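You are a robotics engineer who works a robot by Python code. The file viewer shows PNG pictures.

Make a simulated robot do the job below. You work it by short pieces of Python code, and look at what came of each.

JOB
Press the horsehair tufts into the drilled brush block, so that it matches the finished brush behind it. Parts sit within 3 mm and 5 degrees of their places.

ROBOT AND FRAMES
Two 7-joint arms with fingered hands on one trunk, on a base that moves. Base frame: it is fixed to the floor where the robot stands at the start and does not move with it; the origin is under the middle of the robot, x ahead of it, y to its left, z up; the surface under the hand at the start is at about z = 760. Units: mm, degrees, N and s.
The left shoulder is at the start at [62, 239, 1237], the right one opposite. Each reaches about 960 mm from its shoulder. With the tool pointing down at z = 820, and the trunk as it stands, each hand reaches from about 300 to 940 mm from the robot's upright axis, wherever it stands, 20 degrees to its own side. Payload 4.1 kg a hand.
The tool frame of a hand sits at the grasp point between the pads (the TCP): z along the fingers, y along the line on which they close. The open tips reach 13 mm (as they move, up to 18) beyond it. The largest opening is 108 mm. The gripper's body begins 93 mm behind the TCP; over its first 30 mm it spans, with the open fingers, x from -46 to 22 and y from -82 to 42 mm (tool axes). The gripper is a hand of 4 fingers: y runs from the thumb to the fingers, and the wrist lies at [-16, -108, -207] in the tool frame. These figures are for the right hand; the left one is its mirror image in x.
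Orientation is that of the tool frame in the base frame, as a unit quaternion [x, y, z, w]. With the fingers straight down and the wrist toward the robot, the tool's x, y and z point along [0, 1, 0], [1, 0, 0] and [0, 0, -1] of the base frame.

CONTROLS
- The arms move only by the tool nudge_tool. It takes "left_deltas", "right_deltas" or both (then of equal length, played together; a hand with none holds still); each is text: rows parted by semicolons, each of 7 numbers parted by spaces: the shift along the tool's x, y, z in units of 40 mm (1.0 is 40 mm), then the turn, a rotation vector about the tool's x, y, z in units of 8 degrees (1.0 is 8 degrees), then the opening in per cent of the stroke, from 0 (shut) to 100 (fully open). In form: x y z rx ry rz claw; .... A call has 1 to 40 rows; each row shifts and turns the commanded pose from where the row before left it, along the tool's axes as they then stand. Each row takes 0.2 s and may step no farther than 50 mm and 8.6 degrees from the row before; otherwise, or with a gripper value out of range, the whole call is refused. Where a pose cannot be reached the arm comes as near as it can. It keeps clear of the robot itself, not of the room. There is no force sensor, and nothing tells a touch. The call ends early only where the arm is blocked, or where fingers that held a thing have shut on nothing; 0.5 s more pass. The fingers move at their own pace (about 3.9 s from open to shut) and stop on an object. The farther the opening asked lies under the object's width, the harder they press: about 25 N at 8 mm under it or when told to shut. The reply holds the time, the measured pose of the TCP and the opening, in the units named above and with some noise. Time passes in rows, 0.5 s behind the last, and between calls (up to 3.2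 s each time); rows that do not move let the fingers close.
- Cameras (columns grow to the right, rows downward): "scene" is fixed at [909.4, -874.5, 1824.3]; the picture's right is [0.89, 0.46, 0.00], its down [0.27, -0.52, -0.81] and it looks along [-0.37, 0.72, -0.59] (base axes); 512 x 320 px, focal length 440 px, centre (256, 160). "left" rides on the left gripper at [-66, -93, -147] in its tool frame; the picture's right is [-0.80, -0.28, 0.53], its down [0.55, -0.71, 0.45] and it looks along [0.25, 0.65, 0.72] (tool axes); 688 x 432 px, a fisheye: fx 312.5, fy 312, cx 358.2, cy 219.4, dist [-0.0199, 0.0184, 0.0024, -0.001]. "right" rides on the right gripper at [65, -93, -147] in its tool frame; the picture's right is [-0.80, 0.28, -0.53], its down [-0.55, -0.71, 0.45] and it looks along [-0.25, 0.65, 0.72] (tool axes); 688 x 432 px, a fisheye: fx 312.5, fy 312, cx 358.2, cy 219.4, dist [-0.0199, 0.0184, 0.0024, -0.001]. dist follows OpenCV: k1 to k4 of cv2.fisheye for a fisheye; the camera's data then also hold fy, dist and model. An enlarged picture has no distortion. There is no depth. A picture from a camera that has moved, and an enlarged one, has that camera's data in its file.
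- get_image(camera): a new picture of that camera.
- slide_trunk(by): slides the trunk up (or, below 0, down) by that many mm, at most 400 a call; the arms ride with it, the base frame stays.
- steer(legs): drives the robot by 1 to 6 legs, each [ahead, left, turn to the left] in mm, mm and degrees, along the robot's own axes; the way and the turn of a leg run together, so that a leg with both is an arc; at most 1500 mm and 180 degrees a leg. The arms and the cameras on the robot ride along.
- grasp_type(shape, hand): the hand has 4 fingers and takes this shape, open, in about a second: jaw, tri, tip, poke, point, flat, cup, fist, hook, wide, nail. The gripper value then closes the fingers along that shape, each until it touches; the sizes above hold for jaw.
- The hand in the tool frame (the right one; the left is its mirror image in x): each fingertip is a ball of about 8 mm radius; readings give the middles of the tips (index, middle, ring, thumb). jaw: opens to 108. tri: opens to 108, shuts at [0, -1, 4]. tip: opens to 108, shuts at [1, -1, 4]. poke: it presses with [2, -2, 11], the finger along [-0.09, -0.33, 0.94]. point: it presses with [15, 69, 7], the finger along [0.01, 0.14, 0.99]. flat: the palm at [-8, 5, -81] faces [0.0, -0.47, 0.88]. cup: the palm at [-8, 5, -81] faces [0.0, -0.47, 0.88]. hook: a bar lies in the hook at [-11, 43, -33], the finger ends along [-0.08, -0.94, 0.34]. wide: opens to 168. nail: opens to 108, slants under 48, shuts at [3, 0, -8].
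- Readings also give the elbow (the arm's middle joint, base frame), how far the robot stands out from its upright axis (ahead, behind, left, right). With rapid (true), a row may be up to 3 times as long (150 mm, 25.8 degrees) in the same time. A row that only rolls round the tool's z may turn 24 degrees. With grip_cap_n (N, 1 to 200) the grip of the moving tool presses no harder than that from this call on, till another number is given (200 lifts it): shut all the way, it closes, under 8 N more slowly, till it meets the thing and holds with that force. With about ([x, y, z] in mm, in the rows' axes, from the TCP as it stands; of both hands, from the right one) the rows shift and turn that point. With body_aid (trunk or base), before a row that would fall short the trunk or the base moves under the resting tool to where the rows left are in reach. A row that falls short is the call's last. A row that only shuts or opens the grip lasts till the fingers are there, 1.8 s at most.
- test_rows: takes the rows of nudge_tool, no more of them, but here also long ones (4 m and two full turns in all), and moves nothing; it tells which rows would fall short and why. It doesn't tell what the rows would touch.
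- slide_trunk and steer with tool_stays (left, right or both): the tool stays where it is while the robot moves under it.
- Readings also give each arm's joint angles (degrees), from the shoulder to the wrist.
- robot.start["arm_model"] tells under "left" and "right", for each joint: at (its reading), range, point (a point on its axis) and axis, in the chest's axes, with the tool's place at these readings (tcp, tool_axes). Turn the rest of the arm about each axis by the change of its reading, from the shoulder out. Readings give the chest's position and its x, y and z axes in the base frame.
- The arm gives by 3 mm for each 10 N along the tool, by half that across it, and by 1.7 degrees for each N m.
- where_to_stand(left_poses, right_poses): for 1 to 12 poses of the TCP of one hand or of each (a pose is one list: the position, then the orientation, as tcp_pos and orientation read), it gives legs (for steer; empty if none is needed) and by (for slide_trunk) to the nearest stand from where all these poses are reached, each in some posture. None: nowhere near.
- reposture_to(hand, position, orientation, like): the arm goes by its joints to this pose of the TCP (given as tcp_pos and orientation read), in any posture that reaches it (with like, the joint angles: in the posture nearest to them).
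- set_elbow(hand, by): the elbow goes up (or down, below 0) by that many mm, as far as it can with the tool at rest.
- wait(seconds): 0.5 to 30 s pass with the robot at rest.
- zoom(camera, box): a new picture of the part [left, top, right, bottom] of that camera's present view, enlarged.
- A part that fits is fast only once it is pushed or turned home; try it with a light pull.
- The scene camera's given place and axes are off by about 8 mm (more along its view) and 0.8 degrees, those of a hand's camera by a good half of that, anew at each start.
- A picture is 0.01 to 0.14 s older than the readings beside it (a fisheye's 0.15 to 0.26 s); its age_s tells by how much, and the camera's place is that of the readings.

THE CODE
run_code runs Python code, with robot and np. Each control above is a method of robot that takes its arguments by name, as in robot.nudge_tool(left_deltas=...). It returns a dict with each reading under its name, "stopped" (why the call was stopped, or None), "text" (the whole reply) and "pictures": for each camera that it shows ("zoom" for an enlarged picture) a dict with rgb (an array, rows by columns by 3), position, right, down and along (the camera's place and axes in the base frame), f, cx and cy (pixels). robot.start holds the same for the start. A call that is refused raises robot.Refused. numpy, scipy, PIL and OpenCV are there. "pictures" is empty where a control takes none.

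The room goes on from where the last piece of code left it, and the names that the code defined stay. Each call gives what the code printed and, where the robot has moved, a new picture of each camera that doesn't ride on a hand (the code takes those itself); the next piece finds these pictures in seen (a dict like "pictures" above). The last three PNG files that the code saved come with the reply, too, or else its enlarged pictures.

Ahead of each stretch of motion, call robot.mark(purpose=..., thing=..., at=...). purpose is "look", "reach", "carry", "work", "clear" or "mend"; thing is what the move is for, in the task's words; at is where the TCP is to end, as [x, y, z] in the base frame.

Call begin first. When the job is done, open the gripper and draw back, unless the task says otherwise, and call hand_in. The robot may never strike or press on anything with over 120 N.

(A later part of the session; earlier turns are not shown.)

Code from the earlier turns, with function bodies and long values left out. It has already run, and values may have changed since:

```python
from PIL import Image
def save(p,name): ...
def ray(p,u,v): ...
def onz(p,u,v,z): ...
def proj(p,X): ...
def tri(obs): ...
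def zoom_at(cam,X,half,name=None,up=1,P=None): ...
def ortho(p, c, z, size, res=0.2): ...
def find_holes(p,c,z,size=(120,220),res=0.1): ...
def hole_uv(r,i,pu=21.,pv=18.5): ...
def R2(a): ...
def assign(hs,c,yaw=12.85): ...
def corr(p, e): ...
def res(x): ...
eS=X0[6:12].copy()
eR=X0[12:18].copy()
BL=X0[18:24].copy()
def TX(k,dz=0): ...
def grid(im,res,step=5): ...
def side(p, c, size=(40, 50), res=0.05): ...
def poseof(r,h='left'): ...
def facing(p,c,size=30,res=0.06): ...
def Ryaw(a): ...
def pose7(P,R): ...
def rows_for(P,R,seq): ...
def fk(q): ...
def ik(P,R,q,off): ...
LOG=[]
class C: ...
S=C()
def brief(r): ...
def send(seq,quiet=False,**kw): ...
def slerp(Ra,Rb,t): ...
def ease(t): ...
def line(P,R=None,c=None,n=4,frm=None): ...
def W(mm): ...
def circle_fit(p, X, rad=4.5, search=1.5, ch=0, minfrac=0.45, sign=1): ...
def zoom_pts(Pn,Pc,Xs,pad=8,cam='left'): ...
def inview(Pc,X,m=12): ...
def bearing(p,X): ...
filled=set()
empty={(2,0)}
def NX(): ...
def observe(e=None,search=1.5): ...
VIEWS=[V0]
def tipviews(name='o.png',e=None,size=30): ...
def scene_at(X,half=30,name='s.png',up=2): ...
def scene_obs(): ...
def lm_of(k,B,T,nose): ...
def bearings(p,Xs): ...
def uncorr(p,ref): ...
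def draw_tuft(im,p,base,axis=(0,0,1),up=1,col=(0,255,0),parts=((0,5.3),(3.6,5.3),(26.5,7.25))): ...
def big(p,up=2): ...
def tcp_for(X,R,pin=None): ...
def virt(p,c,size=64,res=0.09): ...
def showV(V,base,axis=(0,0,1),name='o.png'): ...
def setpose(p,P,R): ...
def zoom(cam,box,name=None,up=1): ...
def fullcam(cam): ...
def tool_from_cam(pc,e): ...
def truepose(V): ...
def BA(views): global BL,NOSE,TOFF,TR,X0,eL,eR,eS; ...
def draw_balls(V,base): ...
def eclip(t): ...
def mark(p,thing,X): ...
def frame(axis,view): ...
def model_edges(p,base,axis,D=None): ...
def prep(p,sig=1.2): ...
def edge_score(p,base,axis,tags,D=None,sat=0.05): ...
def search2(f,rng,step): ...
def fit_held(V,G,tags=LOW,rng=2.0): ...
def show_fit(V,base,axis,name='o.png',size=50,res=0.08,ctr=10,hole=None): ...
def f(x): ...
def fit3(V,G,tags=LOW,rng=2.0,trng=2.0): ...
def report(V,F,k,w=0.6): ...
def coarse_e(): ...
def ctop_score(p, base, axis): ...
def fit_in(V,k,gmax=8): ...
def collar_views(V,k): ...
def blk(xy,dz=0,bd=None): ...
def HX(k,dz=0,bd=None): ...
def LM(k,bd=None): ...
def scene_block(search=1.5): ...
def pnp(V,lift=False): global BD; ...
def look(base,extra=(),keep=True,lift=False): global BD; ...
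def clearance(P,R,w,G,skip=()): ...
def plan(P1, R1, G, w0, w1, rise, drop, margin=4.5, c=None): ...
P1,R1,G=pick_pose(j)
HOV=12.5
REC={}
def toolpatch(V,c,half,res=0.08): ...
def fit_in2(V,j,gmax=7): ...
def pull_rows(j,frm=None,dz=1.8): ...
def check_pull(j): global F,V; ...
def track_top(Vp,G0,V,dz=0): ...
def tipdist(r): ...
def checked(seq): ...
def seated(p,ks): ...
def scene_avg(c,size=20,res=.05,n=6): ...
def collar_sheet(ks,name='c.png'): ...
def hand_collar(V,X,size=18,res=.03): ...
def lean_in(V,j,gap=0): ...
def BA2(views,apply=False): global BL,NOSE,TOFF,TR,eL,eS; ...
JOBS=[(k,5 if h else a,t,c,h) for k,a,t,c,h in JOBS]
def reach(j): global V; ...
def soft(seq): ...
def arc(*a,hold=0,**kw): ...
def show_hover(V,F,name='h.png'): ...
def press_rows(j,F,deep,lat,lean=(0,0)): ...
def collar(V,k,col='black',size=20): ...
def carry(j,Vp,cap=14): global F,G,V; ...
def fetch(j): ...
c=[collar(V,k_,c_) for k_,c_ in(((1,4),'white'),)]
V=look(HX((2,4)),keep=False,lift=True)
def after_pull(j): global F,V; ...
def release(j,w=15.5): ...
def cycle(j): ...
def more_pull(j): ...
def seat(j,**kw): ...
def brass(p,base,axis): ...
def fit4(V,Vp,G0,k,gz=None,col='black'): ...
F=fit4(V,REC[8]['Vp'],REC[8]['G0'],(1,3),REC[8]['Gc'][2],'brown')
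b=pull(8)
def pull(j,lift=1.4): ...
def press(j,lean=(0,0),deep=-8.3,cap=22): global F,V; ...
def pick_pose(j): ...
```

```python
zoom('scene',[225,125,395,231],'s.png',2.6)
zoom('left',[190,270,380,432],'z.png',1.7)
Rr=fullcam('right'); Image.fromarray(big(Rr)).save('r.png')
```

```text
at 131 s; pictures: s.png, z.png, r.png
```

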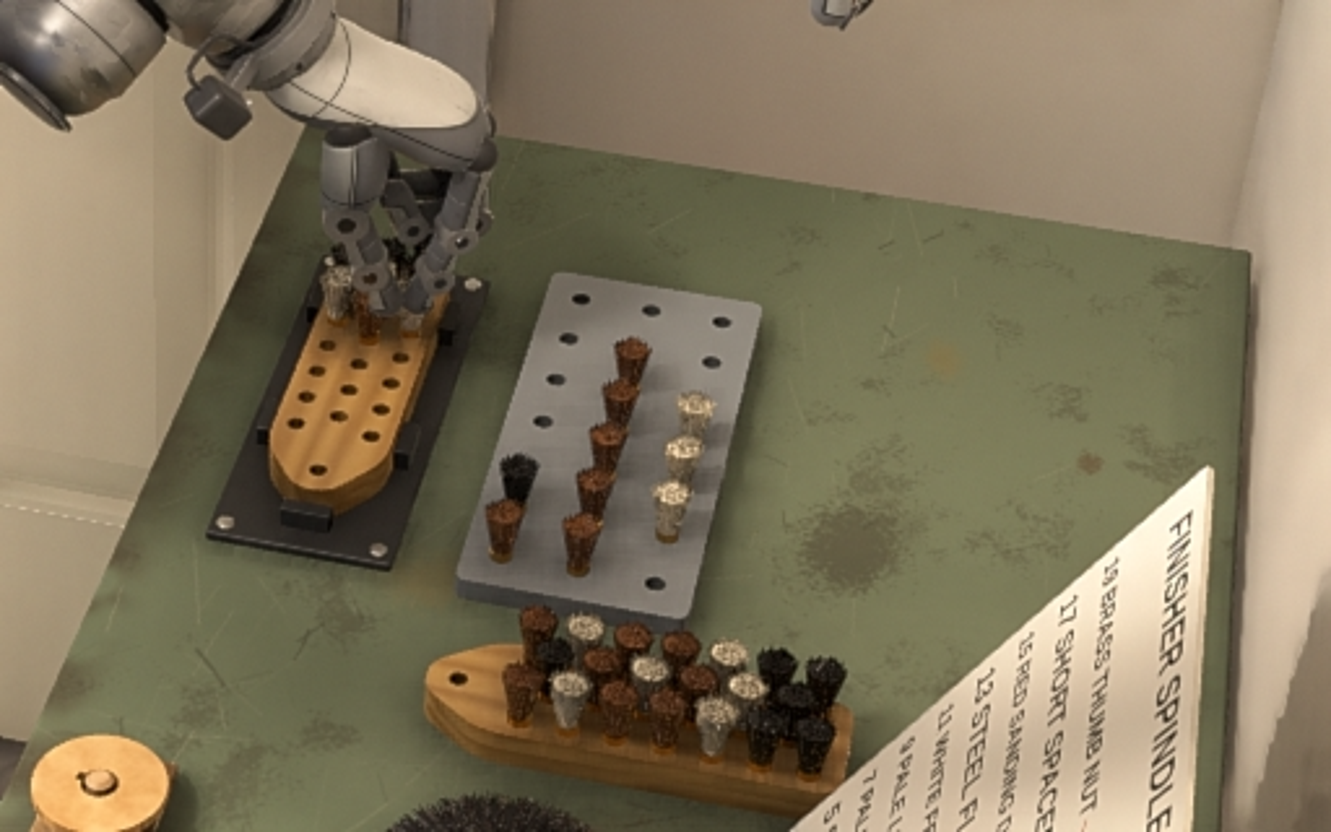

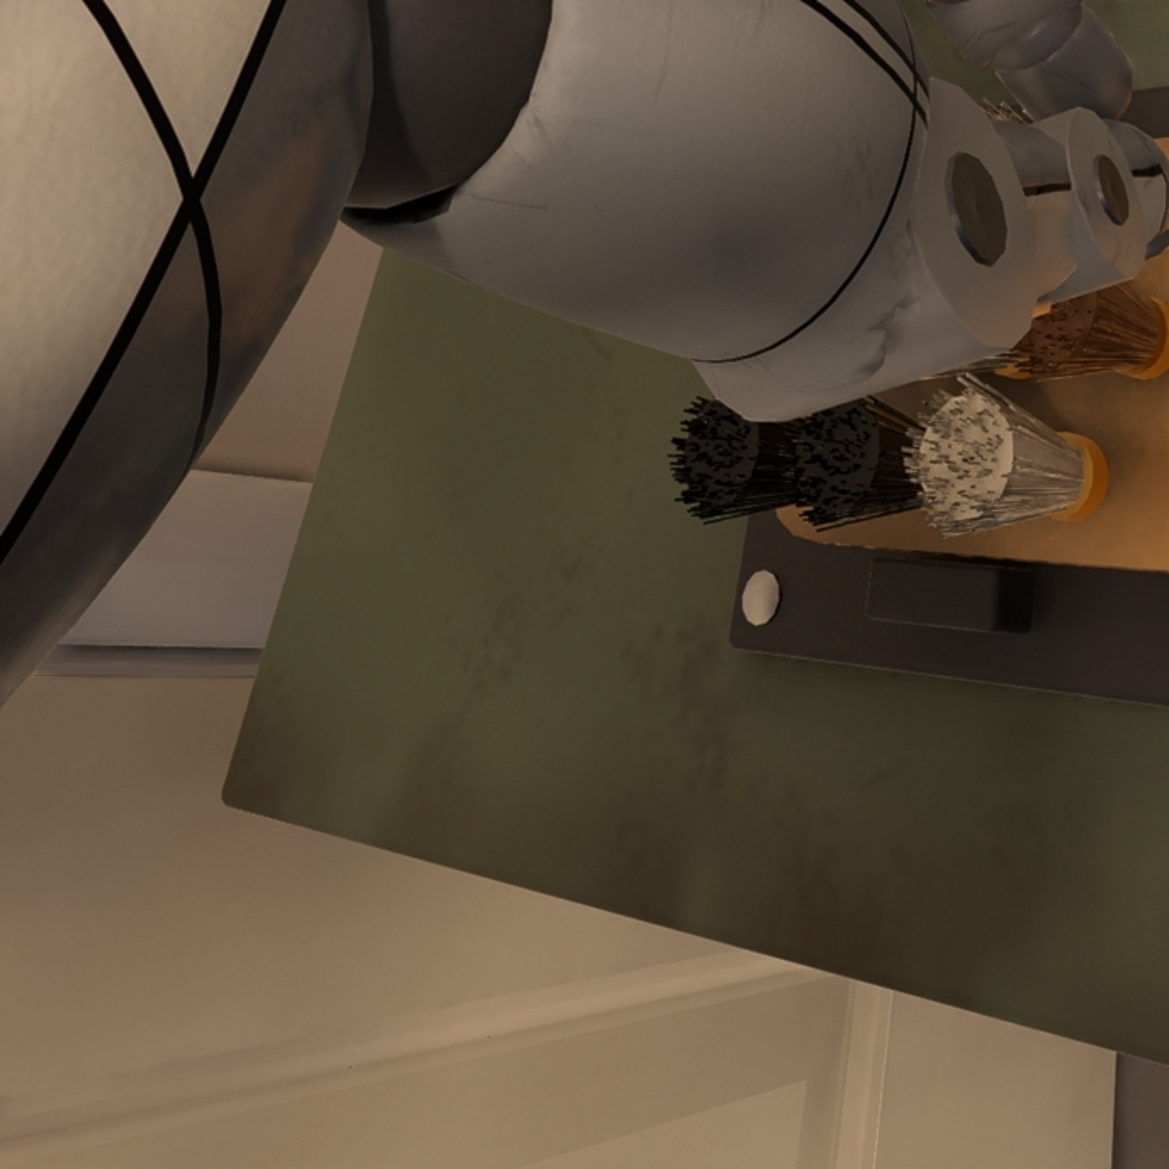

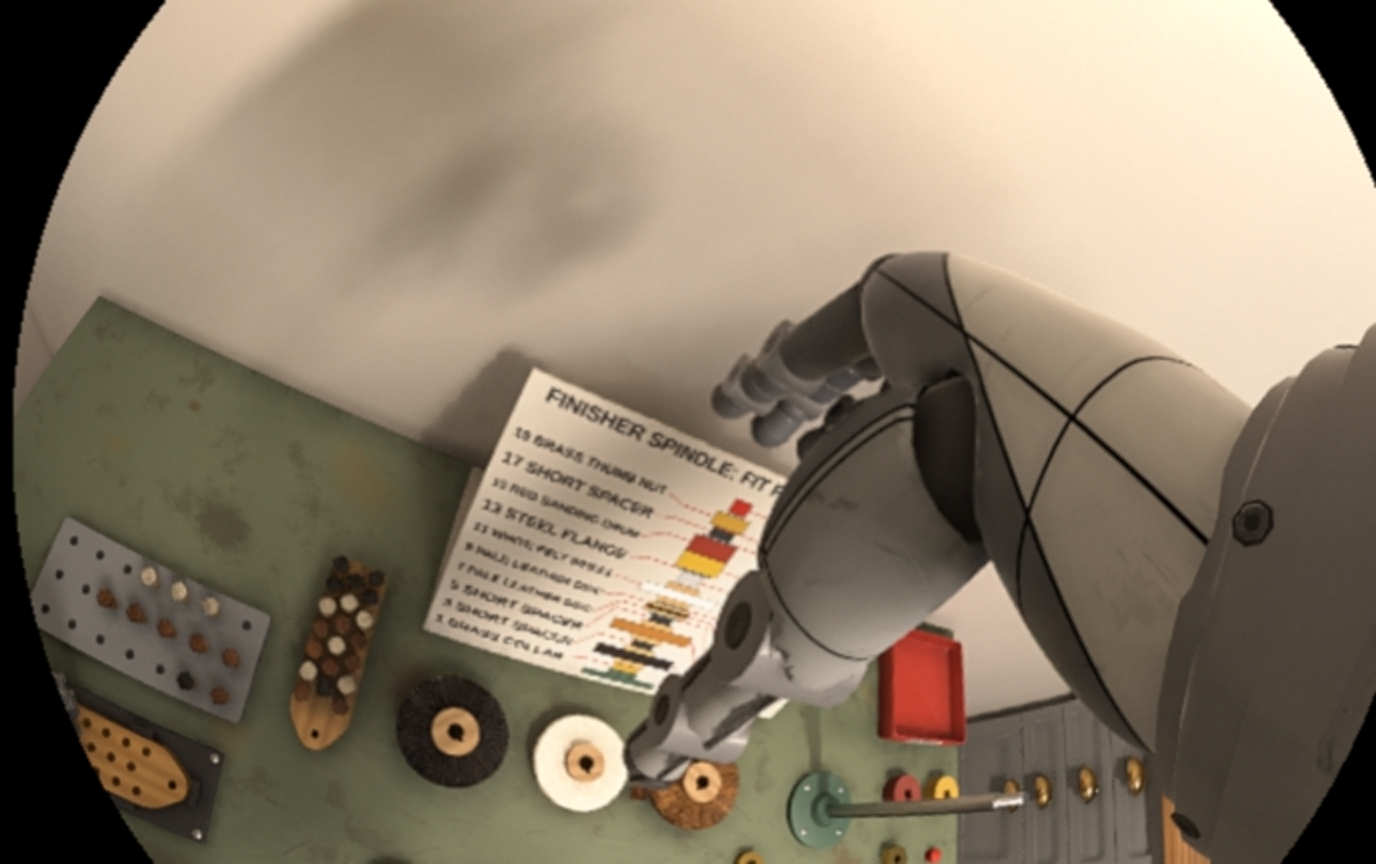

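```python
zr=zoom('right',[280,360,370,432],'r.png',1.6)
zs=zoom('scene',[225,255,315,315],'s.png',2.4)
zoom('scene',[60,190,270,320],'z.png',2.4);
```

```text
at 131 s; pictures: r.png, s.png, z.png
```

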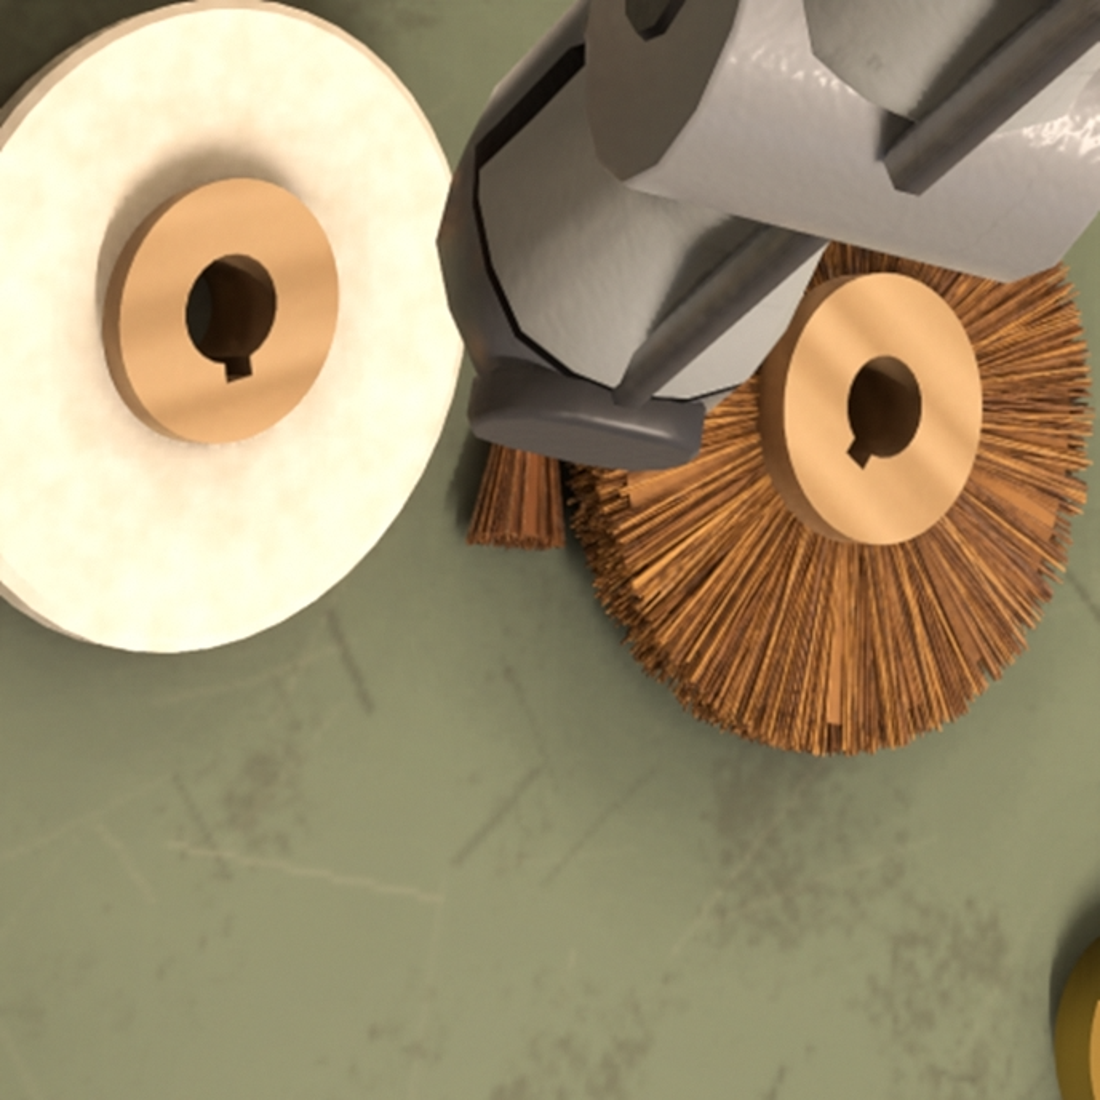

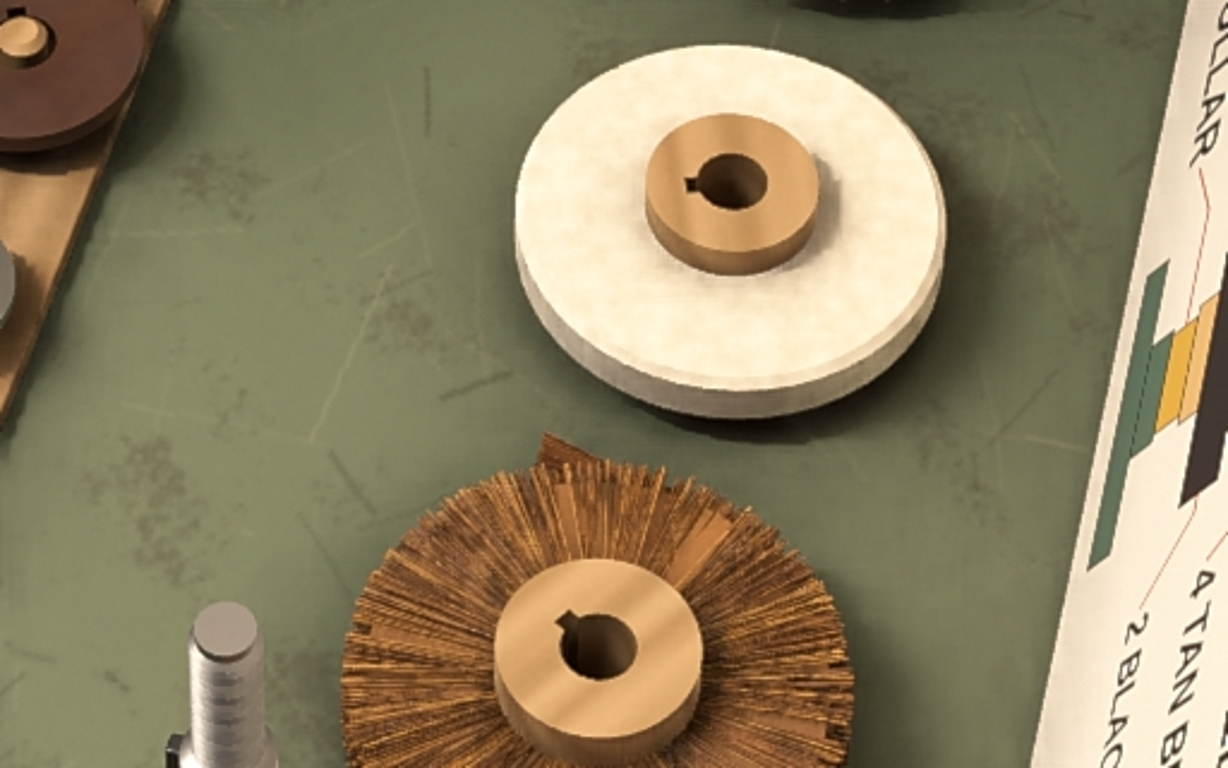

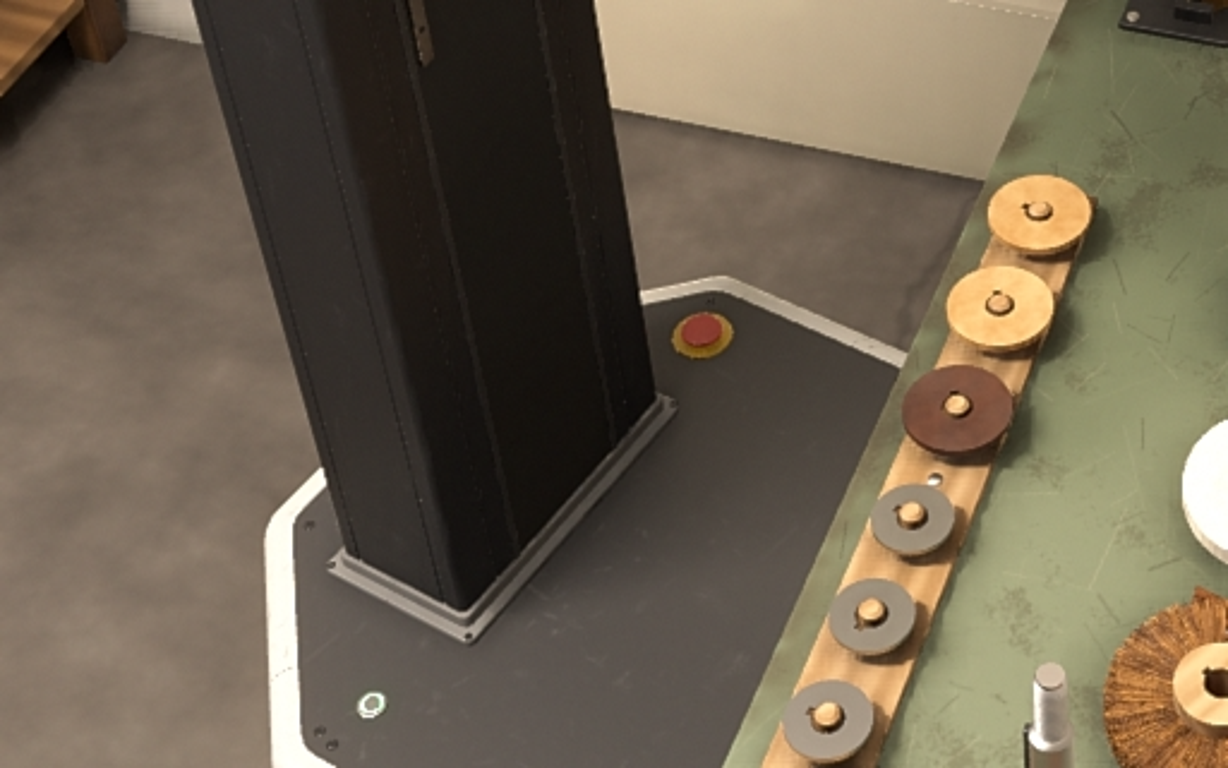

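```python
Vc=VIEWS[-1]; draw_balls(Vc,TX((1,5)))
for l in LOG[-3:]: print(l[3]['clock'],l[3]['left_fingertips'])
zr=zoom('right',[255,340,385,432]); pr=corr(zr,eR); ps=corr(zs,eS)
print(onz(ps,545/2.4,433/2.4,770))
im1,xs,ys=ortho(pr,(560,-140),765,(160,260),.25); im2,_,_=ortho(ps,(560,-140),785,(160,260),.25)
Image.fromarray(np.vstack([grid(im1,.25,20),grid(im2,.25,20)])).save('z.png')
print('white hub',tri([(ps,732/2.4,182/2.4),(corr(zoom('right',[280,360,370,432]),eR),231/1.6,309/1.6)]))
print('tan hub',tri([(ps,598/2.4,646/2.4),(corr(zoom('right',[280,360,370,432]),eR),885/1.6,407/1.6)]))
```

```text
127.0 [[-0.8, 17.4, 5.3], [9.0, -3.9, -50.2], [26.7, -7.6, -59.9], [1.1, -18.4, 3.9]]
128.3 [[-2.4, 12.2, 4.8], [8.9, -4.1, -56.2], [26.8, -7.0, -66.2], [-0.4, -14.1, 2.8]]
130.7 [[-2.2, 6.3, 4.6], [8.5, -4.6, -51.1], [27.1, -6.5, -59.2], [-0.9, -7.7, 3.1]]
[ 549.22 -175.47  770.  ]
white hub (array([ 562.42, -109.01,  793.34]), [np.float64(0.4933453337998838), np.float64(0.49334533380006756)])
tan hub (array([ 592.78, -237.18,  797.75]), [np.float64(0.498014254374458), np.float64(0.4980142543743641)])
at 131 s; pictures: o.png, z.png
```

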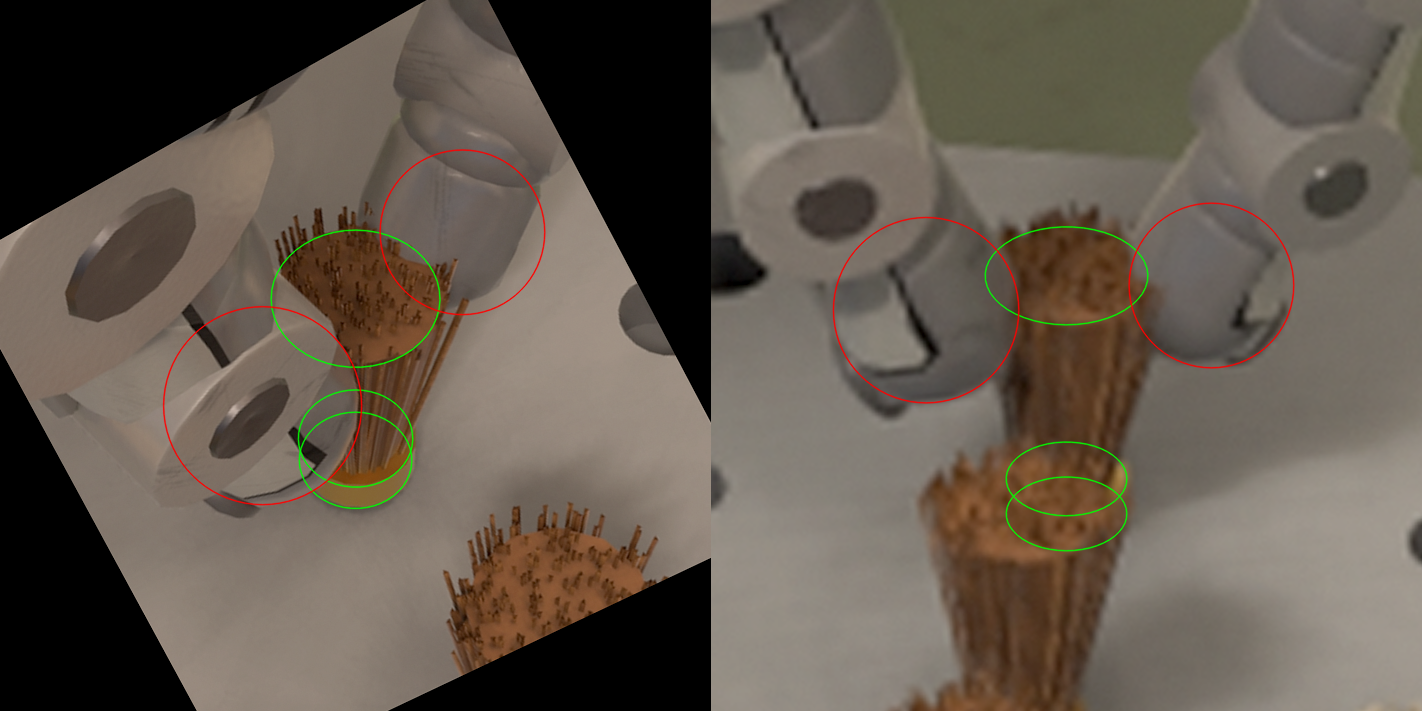

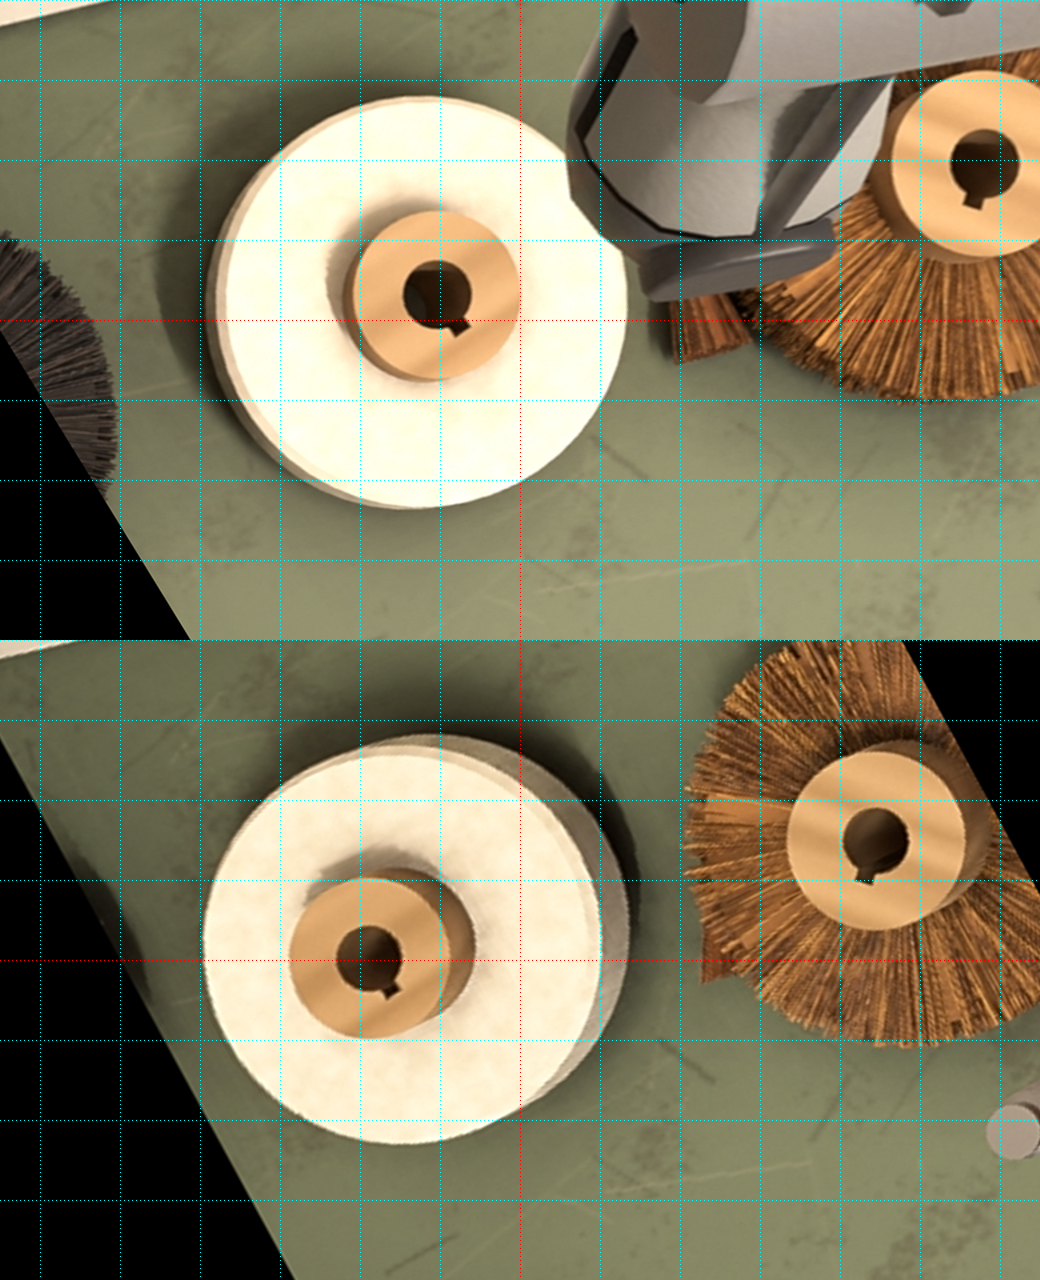

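```python
V=look(HX((2,3),10),keep=False); P,R=truepose(V)
lost=REC.pop(9)
S.P=P-np.array([-0.2,-0.9,1.0]); S.R=R
JOBS[9:]=[((2,3),25,(1,4),'brown',0),((0,3),-25,(1,3),'brown',0),
((1,2),5,(2,3),'white',1),((2,2),25,(1,2),'brown',0),((0,2),-25,(1,1),'brown',0),
((1,1),5,(0,0),'brown',1),((2,1),25,(2,2),'white',0),((0,1),-25,(2,1),'white',0),
((1,0),5,(0,1),'black',1),((0,0),-25,(1,0),'brown',0)]
def pick_pose(j):
    k,a,t,col,hard=JOBS[j]; R=Ryaw(BL[3]+a); G=np.array([2.4 if hard else 0.4,-0.4,29.3 if hard else 27.8])
    b=np.mean([REC[i]['pickbias'] for i in sorted(REC) if 'pickbias' in REC[i]][-2:],0)
    return TX(t)-R@G-b,R,G
def reach(j,purpose='reach'):
    global V
    P1,R1,G=pick_pose(j); t=JOBS[j][2]; w=19
    seq=checked(plan(P1,R1,None,15,w,14 if purpose=='reach' else 4,14,c=W(w)))
    mark(purpose,JOBS[j][3]+' horsehair tuft',P1)
    r=send(seq+[seq[-1]]); print(r['left_joint angles'],r['left_elbow'],r['chest position'])
    V=look(TX(t)); P,R=truepose(V); g=(TX(t)-P)@R; print('tuft in tool',g,'wanted',G); draw_balls(V,TX(t))
    return g-G
e=reach(9,'mend')
```

```text
pnp 22 12 cost 5 [ 0.85 -1.65  1.42  0.01  0.01 -0.01] block [ 0.41  0.73 -0.    0.    0.   -0.02]
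arc [840.   3.   1.   6.   5.   4.] end clearances 4.8 2.6
t 133.3 tcp [447.3 366.4 797.9] err [ 0.97  0.48 -1.06] rot [-0.2  -0.16 -0.23] w 20.0 tips [0.0, 18.3, 3.3] [0.0, -17.9, 3.5] stop None
[-12.2, 17.6, -17.4, 102.0, -19.3, -65.2, 63.1] [13.0, 344.2, 1029.8] [5.0, 1.4, 1394.5]
pnp 5 12 cost 5 [-0.82 -1.24  1.25 -0.1   0.01 -0.24] block [0.39 0.7  0.   0.   0.   0.02]
tuft in tool [ 0.27  0.14 28.13] wanted [ 0.4 -0.4 27.8]
at 133 s; pictures: scene, o.png
```

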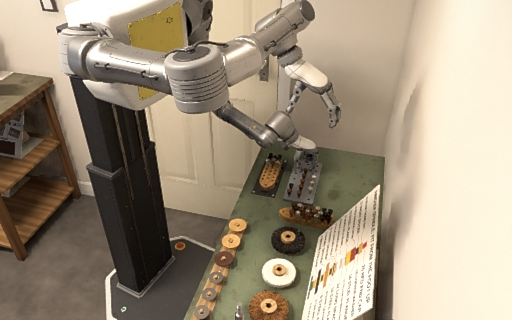

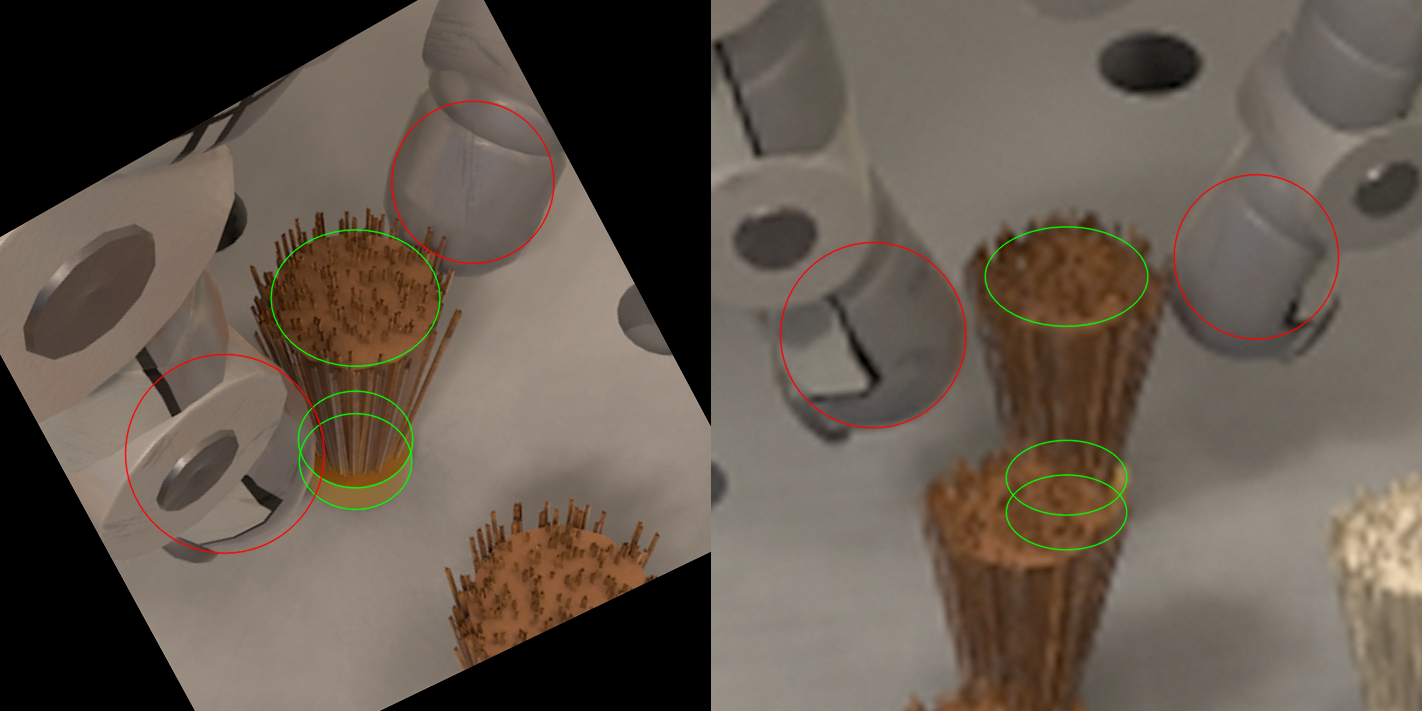

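```python
def carry(j,Vp,cap=6):
    global V,F,G
    k,a,t,col,hard=JOBS[j]; P,R=truepose(Vp); REC[j]={'G0':(TX(t)-P)@R,'Vp':Vp}
    r=send([(S.P,S.R,0)],grip_cap_n=cap)
    assert 22<tipdist(r)<28.8,'odd width'
    Vc=look(TX(t)); P,R=truepose(Vc); G=(TX(t)-P)@R; REC[j].update(pickbias=P-Vc['cP'],Gc=G.copy()); print('gripped at',G,'top',track_top(Vp,REC[j]['G0'],Vc,G[2]-REC[j]['G0'][2]))
    assert G[2]<31.6,'high grip'
    S.R=R   # my copy of the commanded orientation drifts; take the measured one
    G=np.array([G[0]-0.3,-0.7,G[2]-0.3]); empty.add(t)
    P1=HX(k,HOV)-S.R@G-(REC[j]['pickbias']+np.array([-0.2,0,0]))
    seq=plan(P1,S.R,G,10.5,10.5,14,6); seq=checked(seq+[seq[-1]]*2)
    mark('carry',col+' horsehair tuft',P1)
    r=send(seq); print(r['left_joint angles'],r['left_elbow'],r['chest position'])
    V=look(HX(k,HOV),extra=[HX(k,-10)]); F=fit4(V,Vp,REC[j]['G0'],k,REC[j]['Gc'][2],col)
    return show_hover(V,F)
print('lost one: top',track_top(lost['Vp'],lost['G0'],Vc,lost['Gc'][2]-lost['G0'][2]))
carry(9,V);
```

```text
lost one: top (array([ 0.29, -0.09,  2.23]), 0.7898298501968384)
t 134.6 tcp [447.4 366.3 798. ] err [ 1.07  0.38 -0.96] rot [-0.2  -0.16 -0.23] w 13.2 tips [-1.4, 13.4, 4.3] [-0.2, -14.1, 3.5] stop None
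pnp 6 12 cost 5 [-0.64 -0.97  0.17 -0.18  0.04 -0.26] block [ 0.38  0.71  0.   -0.    0.    0.03]
gripped at [ 0.18 -0.13 27.05] top (array([0.11, 0.14, 0.05]), 0.8756366968154907)
arc [844.1   4.    2.    6.    6.    3. ] end clearances 4.8 2.3
t 137.5 tcp [344.1 321.  822.7] err [ 1.06 -2.08 -0.4 ] rot [-0.03 -0.2   0.03] w 13.4 tips [-1.4, 13.4, 4.3] [-0.2, -14.1, 3.5] stop None
[-26.7, 15.3, -22.4, 115.7, -28.3, -66.9, 65.0] [-83.0, 319.8, 1049.9] [3.6, 0.8, 1394.9]
pnp 22 11 cost 6 [-0.31 -1.98  0.27  0.   -0.02  0.02] block [ 0.4   0.72 -0.    0.    0.   -0.02]
match 0.87 scores 0.62 0.92 brass 1.00 t -0.5 lag -0.1 top [0.11 0.14 0.05] G [ 0.21  0.05 26.64] tilt [ 0.14 -0.49] plug off, gap [ 0.9  -0.22 12.7 ]
at 138 s; pictures: scene, h.png
```

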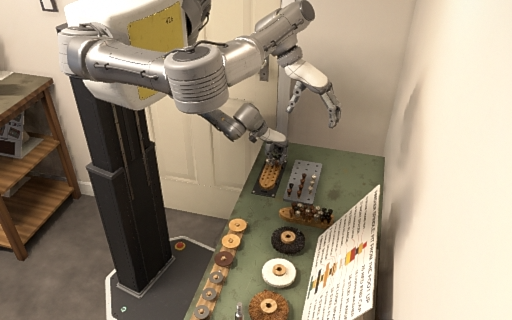

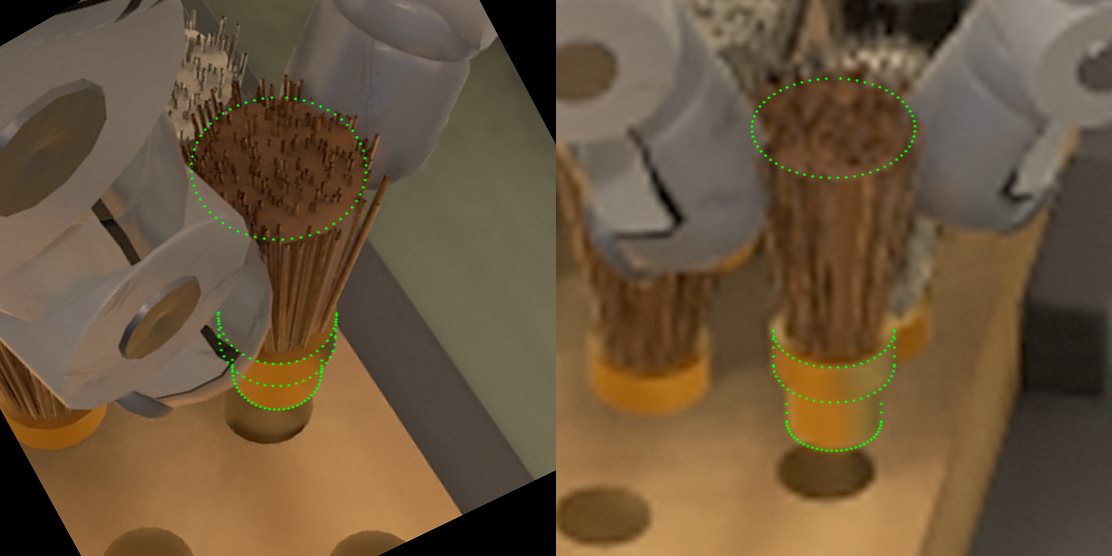

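```python
def press(j,lean=(0,0),deep=-8.5,cap=20):
    global V,F
    k=JOBS[j][0]
    assert F['s1']>.42 and F['ss']>.7 and F['q']>.45 and np.linalg.norm(F['off'][:2])<3.5 and np.degrees(np.linalg.norm(F['axis'][:2]))<6,'check the fit'
    lat=np.array([1.5,-.1,0] if JOBS[j][1]>15 else [1.3,-.7,0])
    seq=press_rows(j,F,deep,lat,lean); mark('work',JOBS[j][3]+' horsehair tuft',REC[j]['seat'])
    send(seq[:4]); seq=[(seq[3][0]*.8+seq[4][0]*.2,seq[3][1],0)]+seq[4:]
    r=send(seq,grip_cap_n=cap); filled.add(k)
    V=look(HX(k),keep=False); F=collar(V,k,JOBS[j][3]); REC[j]['Vpress']=V; print('deflection',V['tP']-V['cP']-REC[j]['hovbias'],REC[j]['lat'],'G',F['G'])
    Image.fromarray(F['im']).save('p.png')
    return F['im']
seat(9)
```

```text
t 138.8 tcp [342.1 322.9 815.5] err [ 0.04 -0.68  0.8 ] rot [ 0.26 -0.22  0.13] w 14.4 tips [-1.4, 13.4, 4.3] [0.3, -13.8, 2.3] stop None
t 140.5 tcp [342.5 323.8 806.6] err [1.94 0.12 4.7 ] rot [ 0.31 -0.37  0.13] w 12.3 tips [-1.4, 11.9, 4.0] [-0.9, -11.9, 2.1] stop None
pnp 21 11 cost 17 [ 1.15 -1.47  6.22  0.32 -0.29  0.27] block [ 0.36  0.63 -0.01  0.    0.   -0.01]
(2, 3) collar gap by top 0.35 (0.73), by bottom 0.35 (0.54), by scene -0.10 (0.78)
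deflection [1.46 0.52 5.95] [ 1.5 -0.1  0. ] G [-0.41 -0.57 23.75]
Traceback (most recent call last):
  File "code72", line 13, in <module>
    seat(9)
    ~~~~^^^
  File "code61", line 5, in seat
    a=press(j,**kw); b=pull(j,1.4); Image.fromarray(np.vstack([a,b])).save('p.png')
                       ~~~~^^^^^^^
  File "code65", line 3, in pull
    k=JOBS[j][0]; assert F['gap']<.3,'not seated'
                         ^^^^^^^^^^^
AssertionError: not seated
at 141 s; pictures: scene, p.png
```

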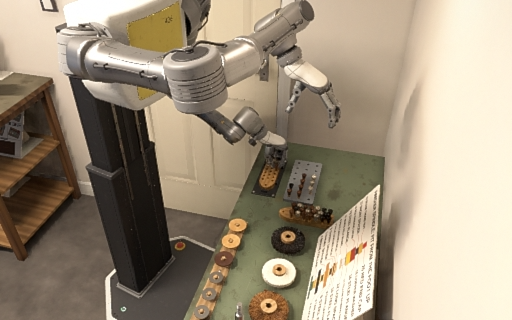

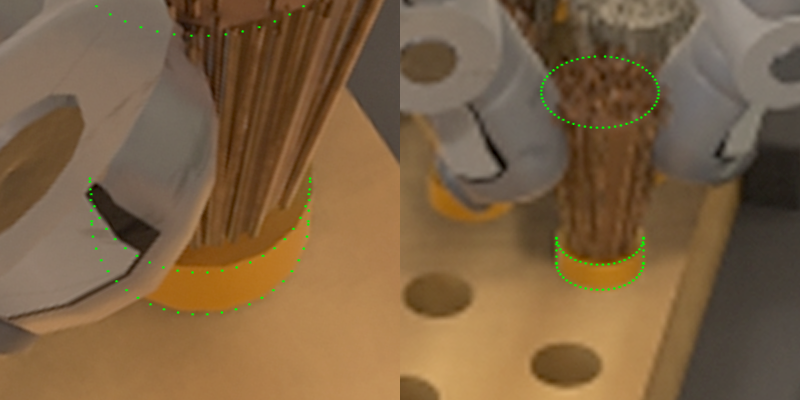

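```python
def more_press(j,dz=1.3):
    global V,F
    k=JOBS[j][0]; d,q=lean_in(V,j,max(0,F['gap'])); d=np.clip(d,-1,1)*(q>.5)
    s=line(S.P-[0,0,dz]-d*.7,n=2); r=send(s+[s[-1]],grip_cap_n=22)
    V=look(HX(k),keep=False); F=collar(V,k,JOBS[j][3]); print('deflection',V['tP']-V['cP']-REC[j]['hovbias'],'G',F['G']); return F['im']
press.__defaults__=((0,0),-9.5,22)
a=more_press(9); Image.fromarray(a).save('p.png'); b=pull(9); Image.fromarray(np.vstack([a,b])).save('p.png')
```

```text
top off [0.66 0.29] match 0.78 by outline [ 1.6  -0.19] 0.30 lean deg [1.31 0.57] top in tool [-0.83  0.18 -3.24]
t 141.6 tcp [342.1 323.7 806.3] err [2.   0.22 5.7 ] rot [ 0.31 -0.63  0.14] w 12.3 tips [-1.4, 11.9, 4.0] [-0.9, -11.9, 2.1] stop None
pnp 22 11 cost 20 [ 1.26 -1.44  7.32  0.33 -0.38  0.22] block [ 0.28  0.62 -0.    0.    0.    0.  ]
(2, 3) collar gap by top 0.10 (0.74), by bottom -0.05 (0.54), by scene -0.05 (0.78)
deflection [1.57 0.55 7.05] G [-0.42 -0.28 23.88]
top off [0.26 0.39] match 0.74 by outline [0.27 0.22] 0.29 lean deg [0.52 0.76] top in tool [-0.54  0.25 -3.12]
t 143.1 tcp [341.6 323.3 810.4] err [-0.76 -0.29 -0.63] rot [ 0.2  -0.06  0.18] w 12.3 tips [-1.4, 11.9, 4.0] [-0.2, -13.3, 2.7] stop None
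pnp 22 11 cost 10 [-0.71 -1.11 -0.6   0.15  0.04  0.31] block [ 0.14  0.8   0.3  -0.13 -0.44 -0.04]
(2, 3) collar gap by top 0.15 (0.60), by bottom 0.15 (0.58), by scene -0.05 (0.80)
block lifted at the hole by 0.43 G [-0.41 -0.59 25.84] bias change [-0.4   0.87 -0.87]
at 143 s; pictures: scene, p.png
```

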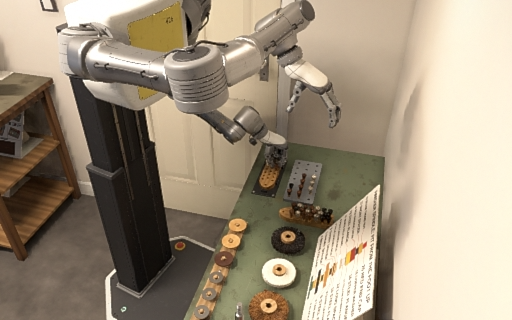

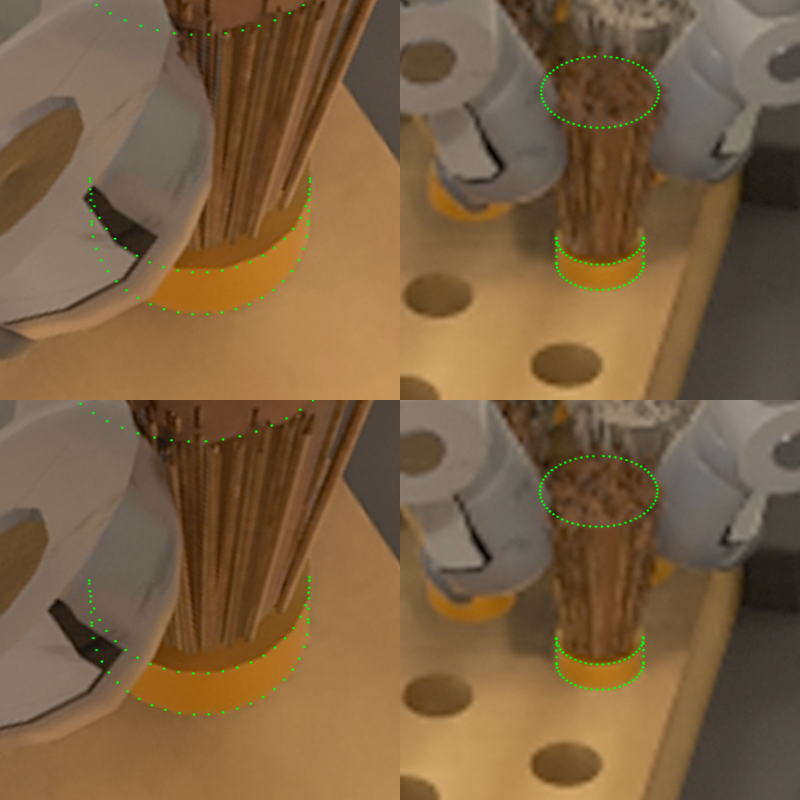

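```python
def pick_pose(j):
    k,a,t,col,hard=JOBS[j]; R=Ryaw(BL[3]+a); G=np.array([2.7 if hard else 0.4,-0.4,29.8 if hard else 28.2])
    b=np.mean([REC[i]['pickbias'] for i in sorted(REC) if 'pickbias' in REC[i]][-3:],0)
    return TX(t)-R@G-b,R,G
release(9); fetch(10)
```

```text
top off [0.01 0.08] match 0.82 by outline [1.22 0.15] 0.30 lean deg [0.03 0.16] top in tool [-0.38 -0.78 -1.16]
t 144.0 tcp [341.9 323.2 810.2] err [-0.65 -0.25  0.09] rot [ 0.2  -0.06  0.18] w 14.0 tips [-1.0, 13.7, 4.3] [0.8, -15.5, 3.0] stop None
arc [835.1   3.    2.   10.   10.    4. ] end clearances -0.1 3.1
t 147.3 tcp [455.3 333.3 800. ] err [1.31 0.89 0.39] rot [ 0.31 -0.19  0.27] w 19.6 tips [-0.8, 17.0, 4.2] [0.9, -18.1, 1.9] stop None
[-8.3, 41.8, -33.3, 105.5, 8.7, -41.4, 33.9] [41.9, 481.3, 1101.8] [4.6, 1.0, 1397.3]
pnp 16 11 cost 10 [-0.34 -0.96 -0.05  0.39 -0.21  0.27] block [ 0.29  0.69 -0.    0.    0.    0.07]
tuft in tool [ 0.11 -0.53 27.48] wanted [ 0.4 -0.4 28.2]
Traceback (most recent call last):
  File "code74", line 6, in <module>
    release(9); fetch(10)
                ~~~~~^^^^
  File "code56", line 20, in fetch
    assert abs(e[0])<1.1 and abs(e[1])<1.5 and -.5<e[2]<4.2,'off centre'
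           ^^^^^^^^^^^^^^^^^^^^^^^^^^^^^^^^^^^^^^^^^^^^^^^^
AssertionError: off centre
at 147 s; pictures: scene, o.png, s.png
```

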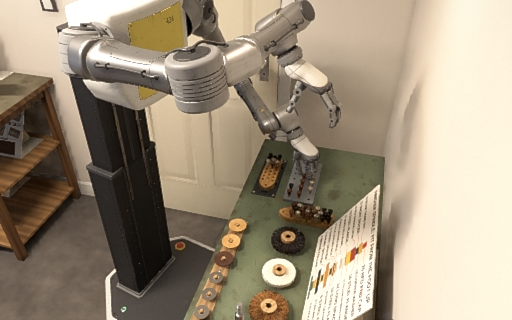

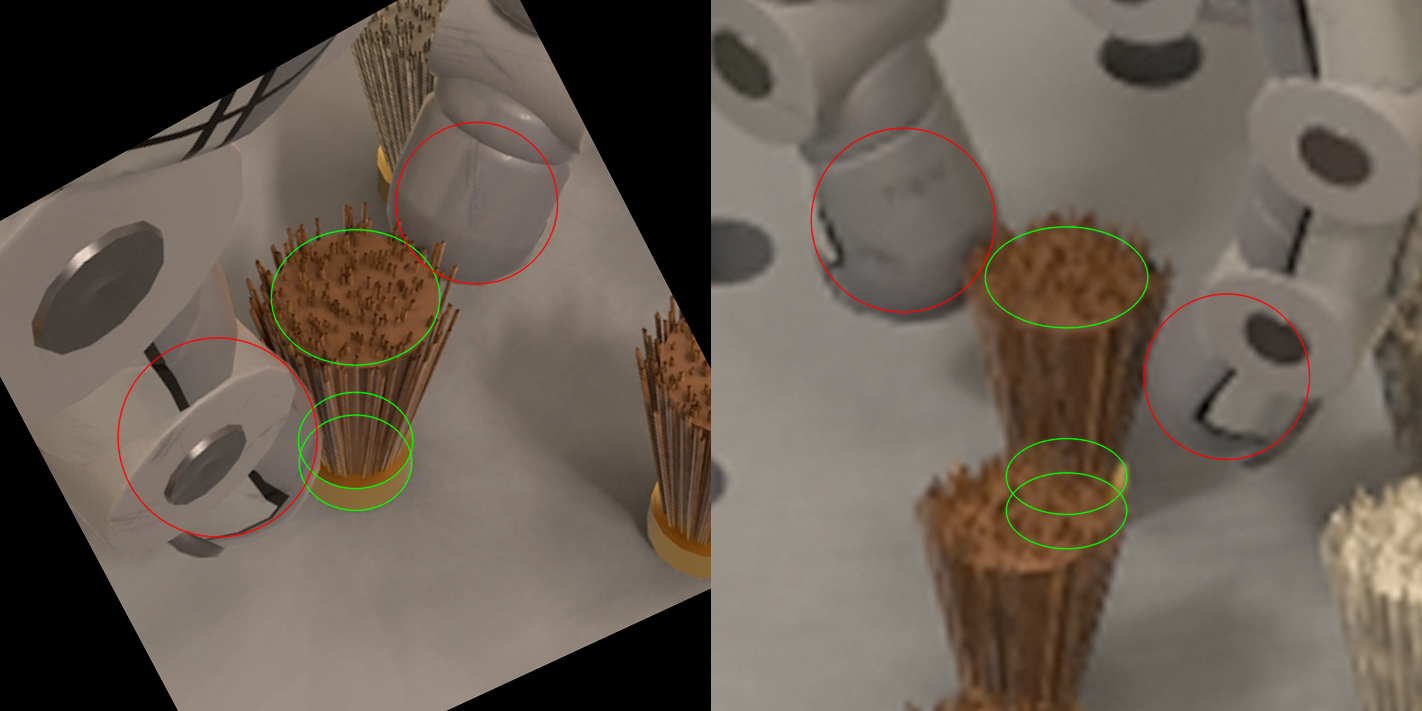

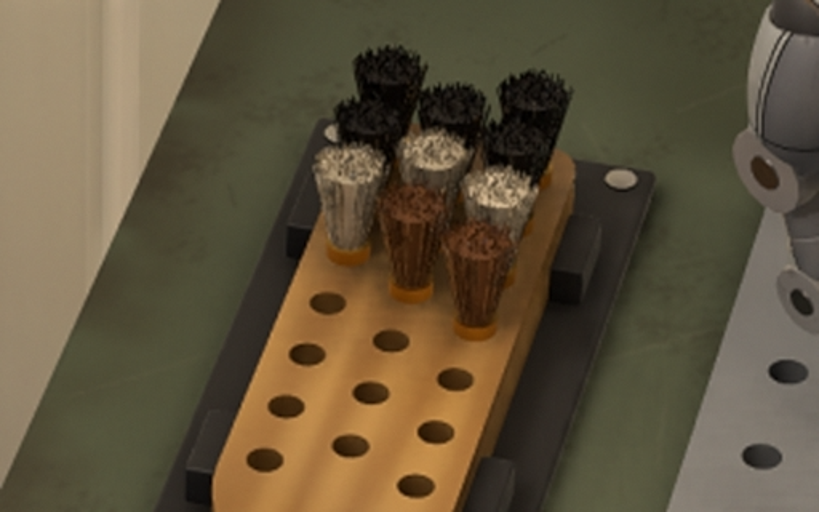

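```python
def fetch(j):
    e=reach(j)
    ks=[JOBS[i][0] for i in range(max(0,j-3),j)]; scene_at(HX((1,ks[-1][1]),10),26,'s.png',1.6)
    assert abs(e[0])<1.1 and abs(e[1])<1.5 and -1.5<e[2]<3,'off centre'
    import os; os.remove('o.png')
    carry(j,V)
carry(10,V);
```

```text
t 148.4 tcp [455.3 333.4 800. ] err [1.31 0.99 0.39] rot [ 0.22 -0.27  0.27] w 10.0 tips [-0.8, 12.4, 4.8] [0.7, -15.6, 2.9] stop None
pnp 16 11 cost 10 [-0.54 -0.34  0.25  0.39 -0.25  0.3 ] block [ 0.28  0.7  -0.    0.    0.    0.07]
gripped at [-0.45 -0.22 27.77] top (array([-0.61, -1.01,  0.77]), 0.9262139797210693)
arc [856.8   5.    2.    7.    7.    4. ] end clearances 4.7 2.3
t 151.4 tcp [307.8 314.1 823.9] err [0.72 0.38 0.14] rot [-0.39  0.24 -0.03] w 10.3 tips [-0.9, 11.8, 4.1] [0.6, -13.9, 2.4] stop None
[-30.1, 42.1, -30.5, 121.1, -4.6, -40.2, 36.5] [-93.0, 471.0, 1136.2] [3.3, 2.6, 1395.5]
pnp 12 11 cost 9 [-0.83 -0.62  0.35 -0.29  0.31  0.03] block [ 0.3   0.69 -0.    0.    0.    0.05]
match 0.88 scores 0.74 0.96 brass 1.00 t -0.3 lag -0.1 top [-0.85 -0.69  0.77] G [-0.71 -0.12 27.5 ] tilt [-1.55 -0.32] plug off, gap [ 0.52 -0.44 12.59]
at 151 s; pictures: scene, h.png
```

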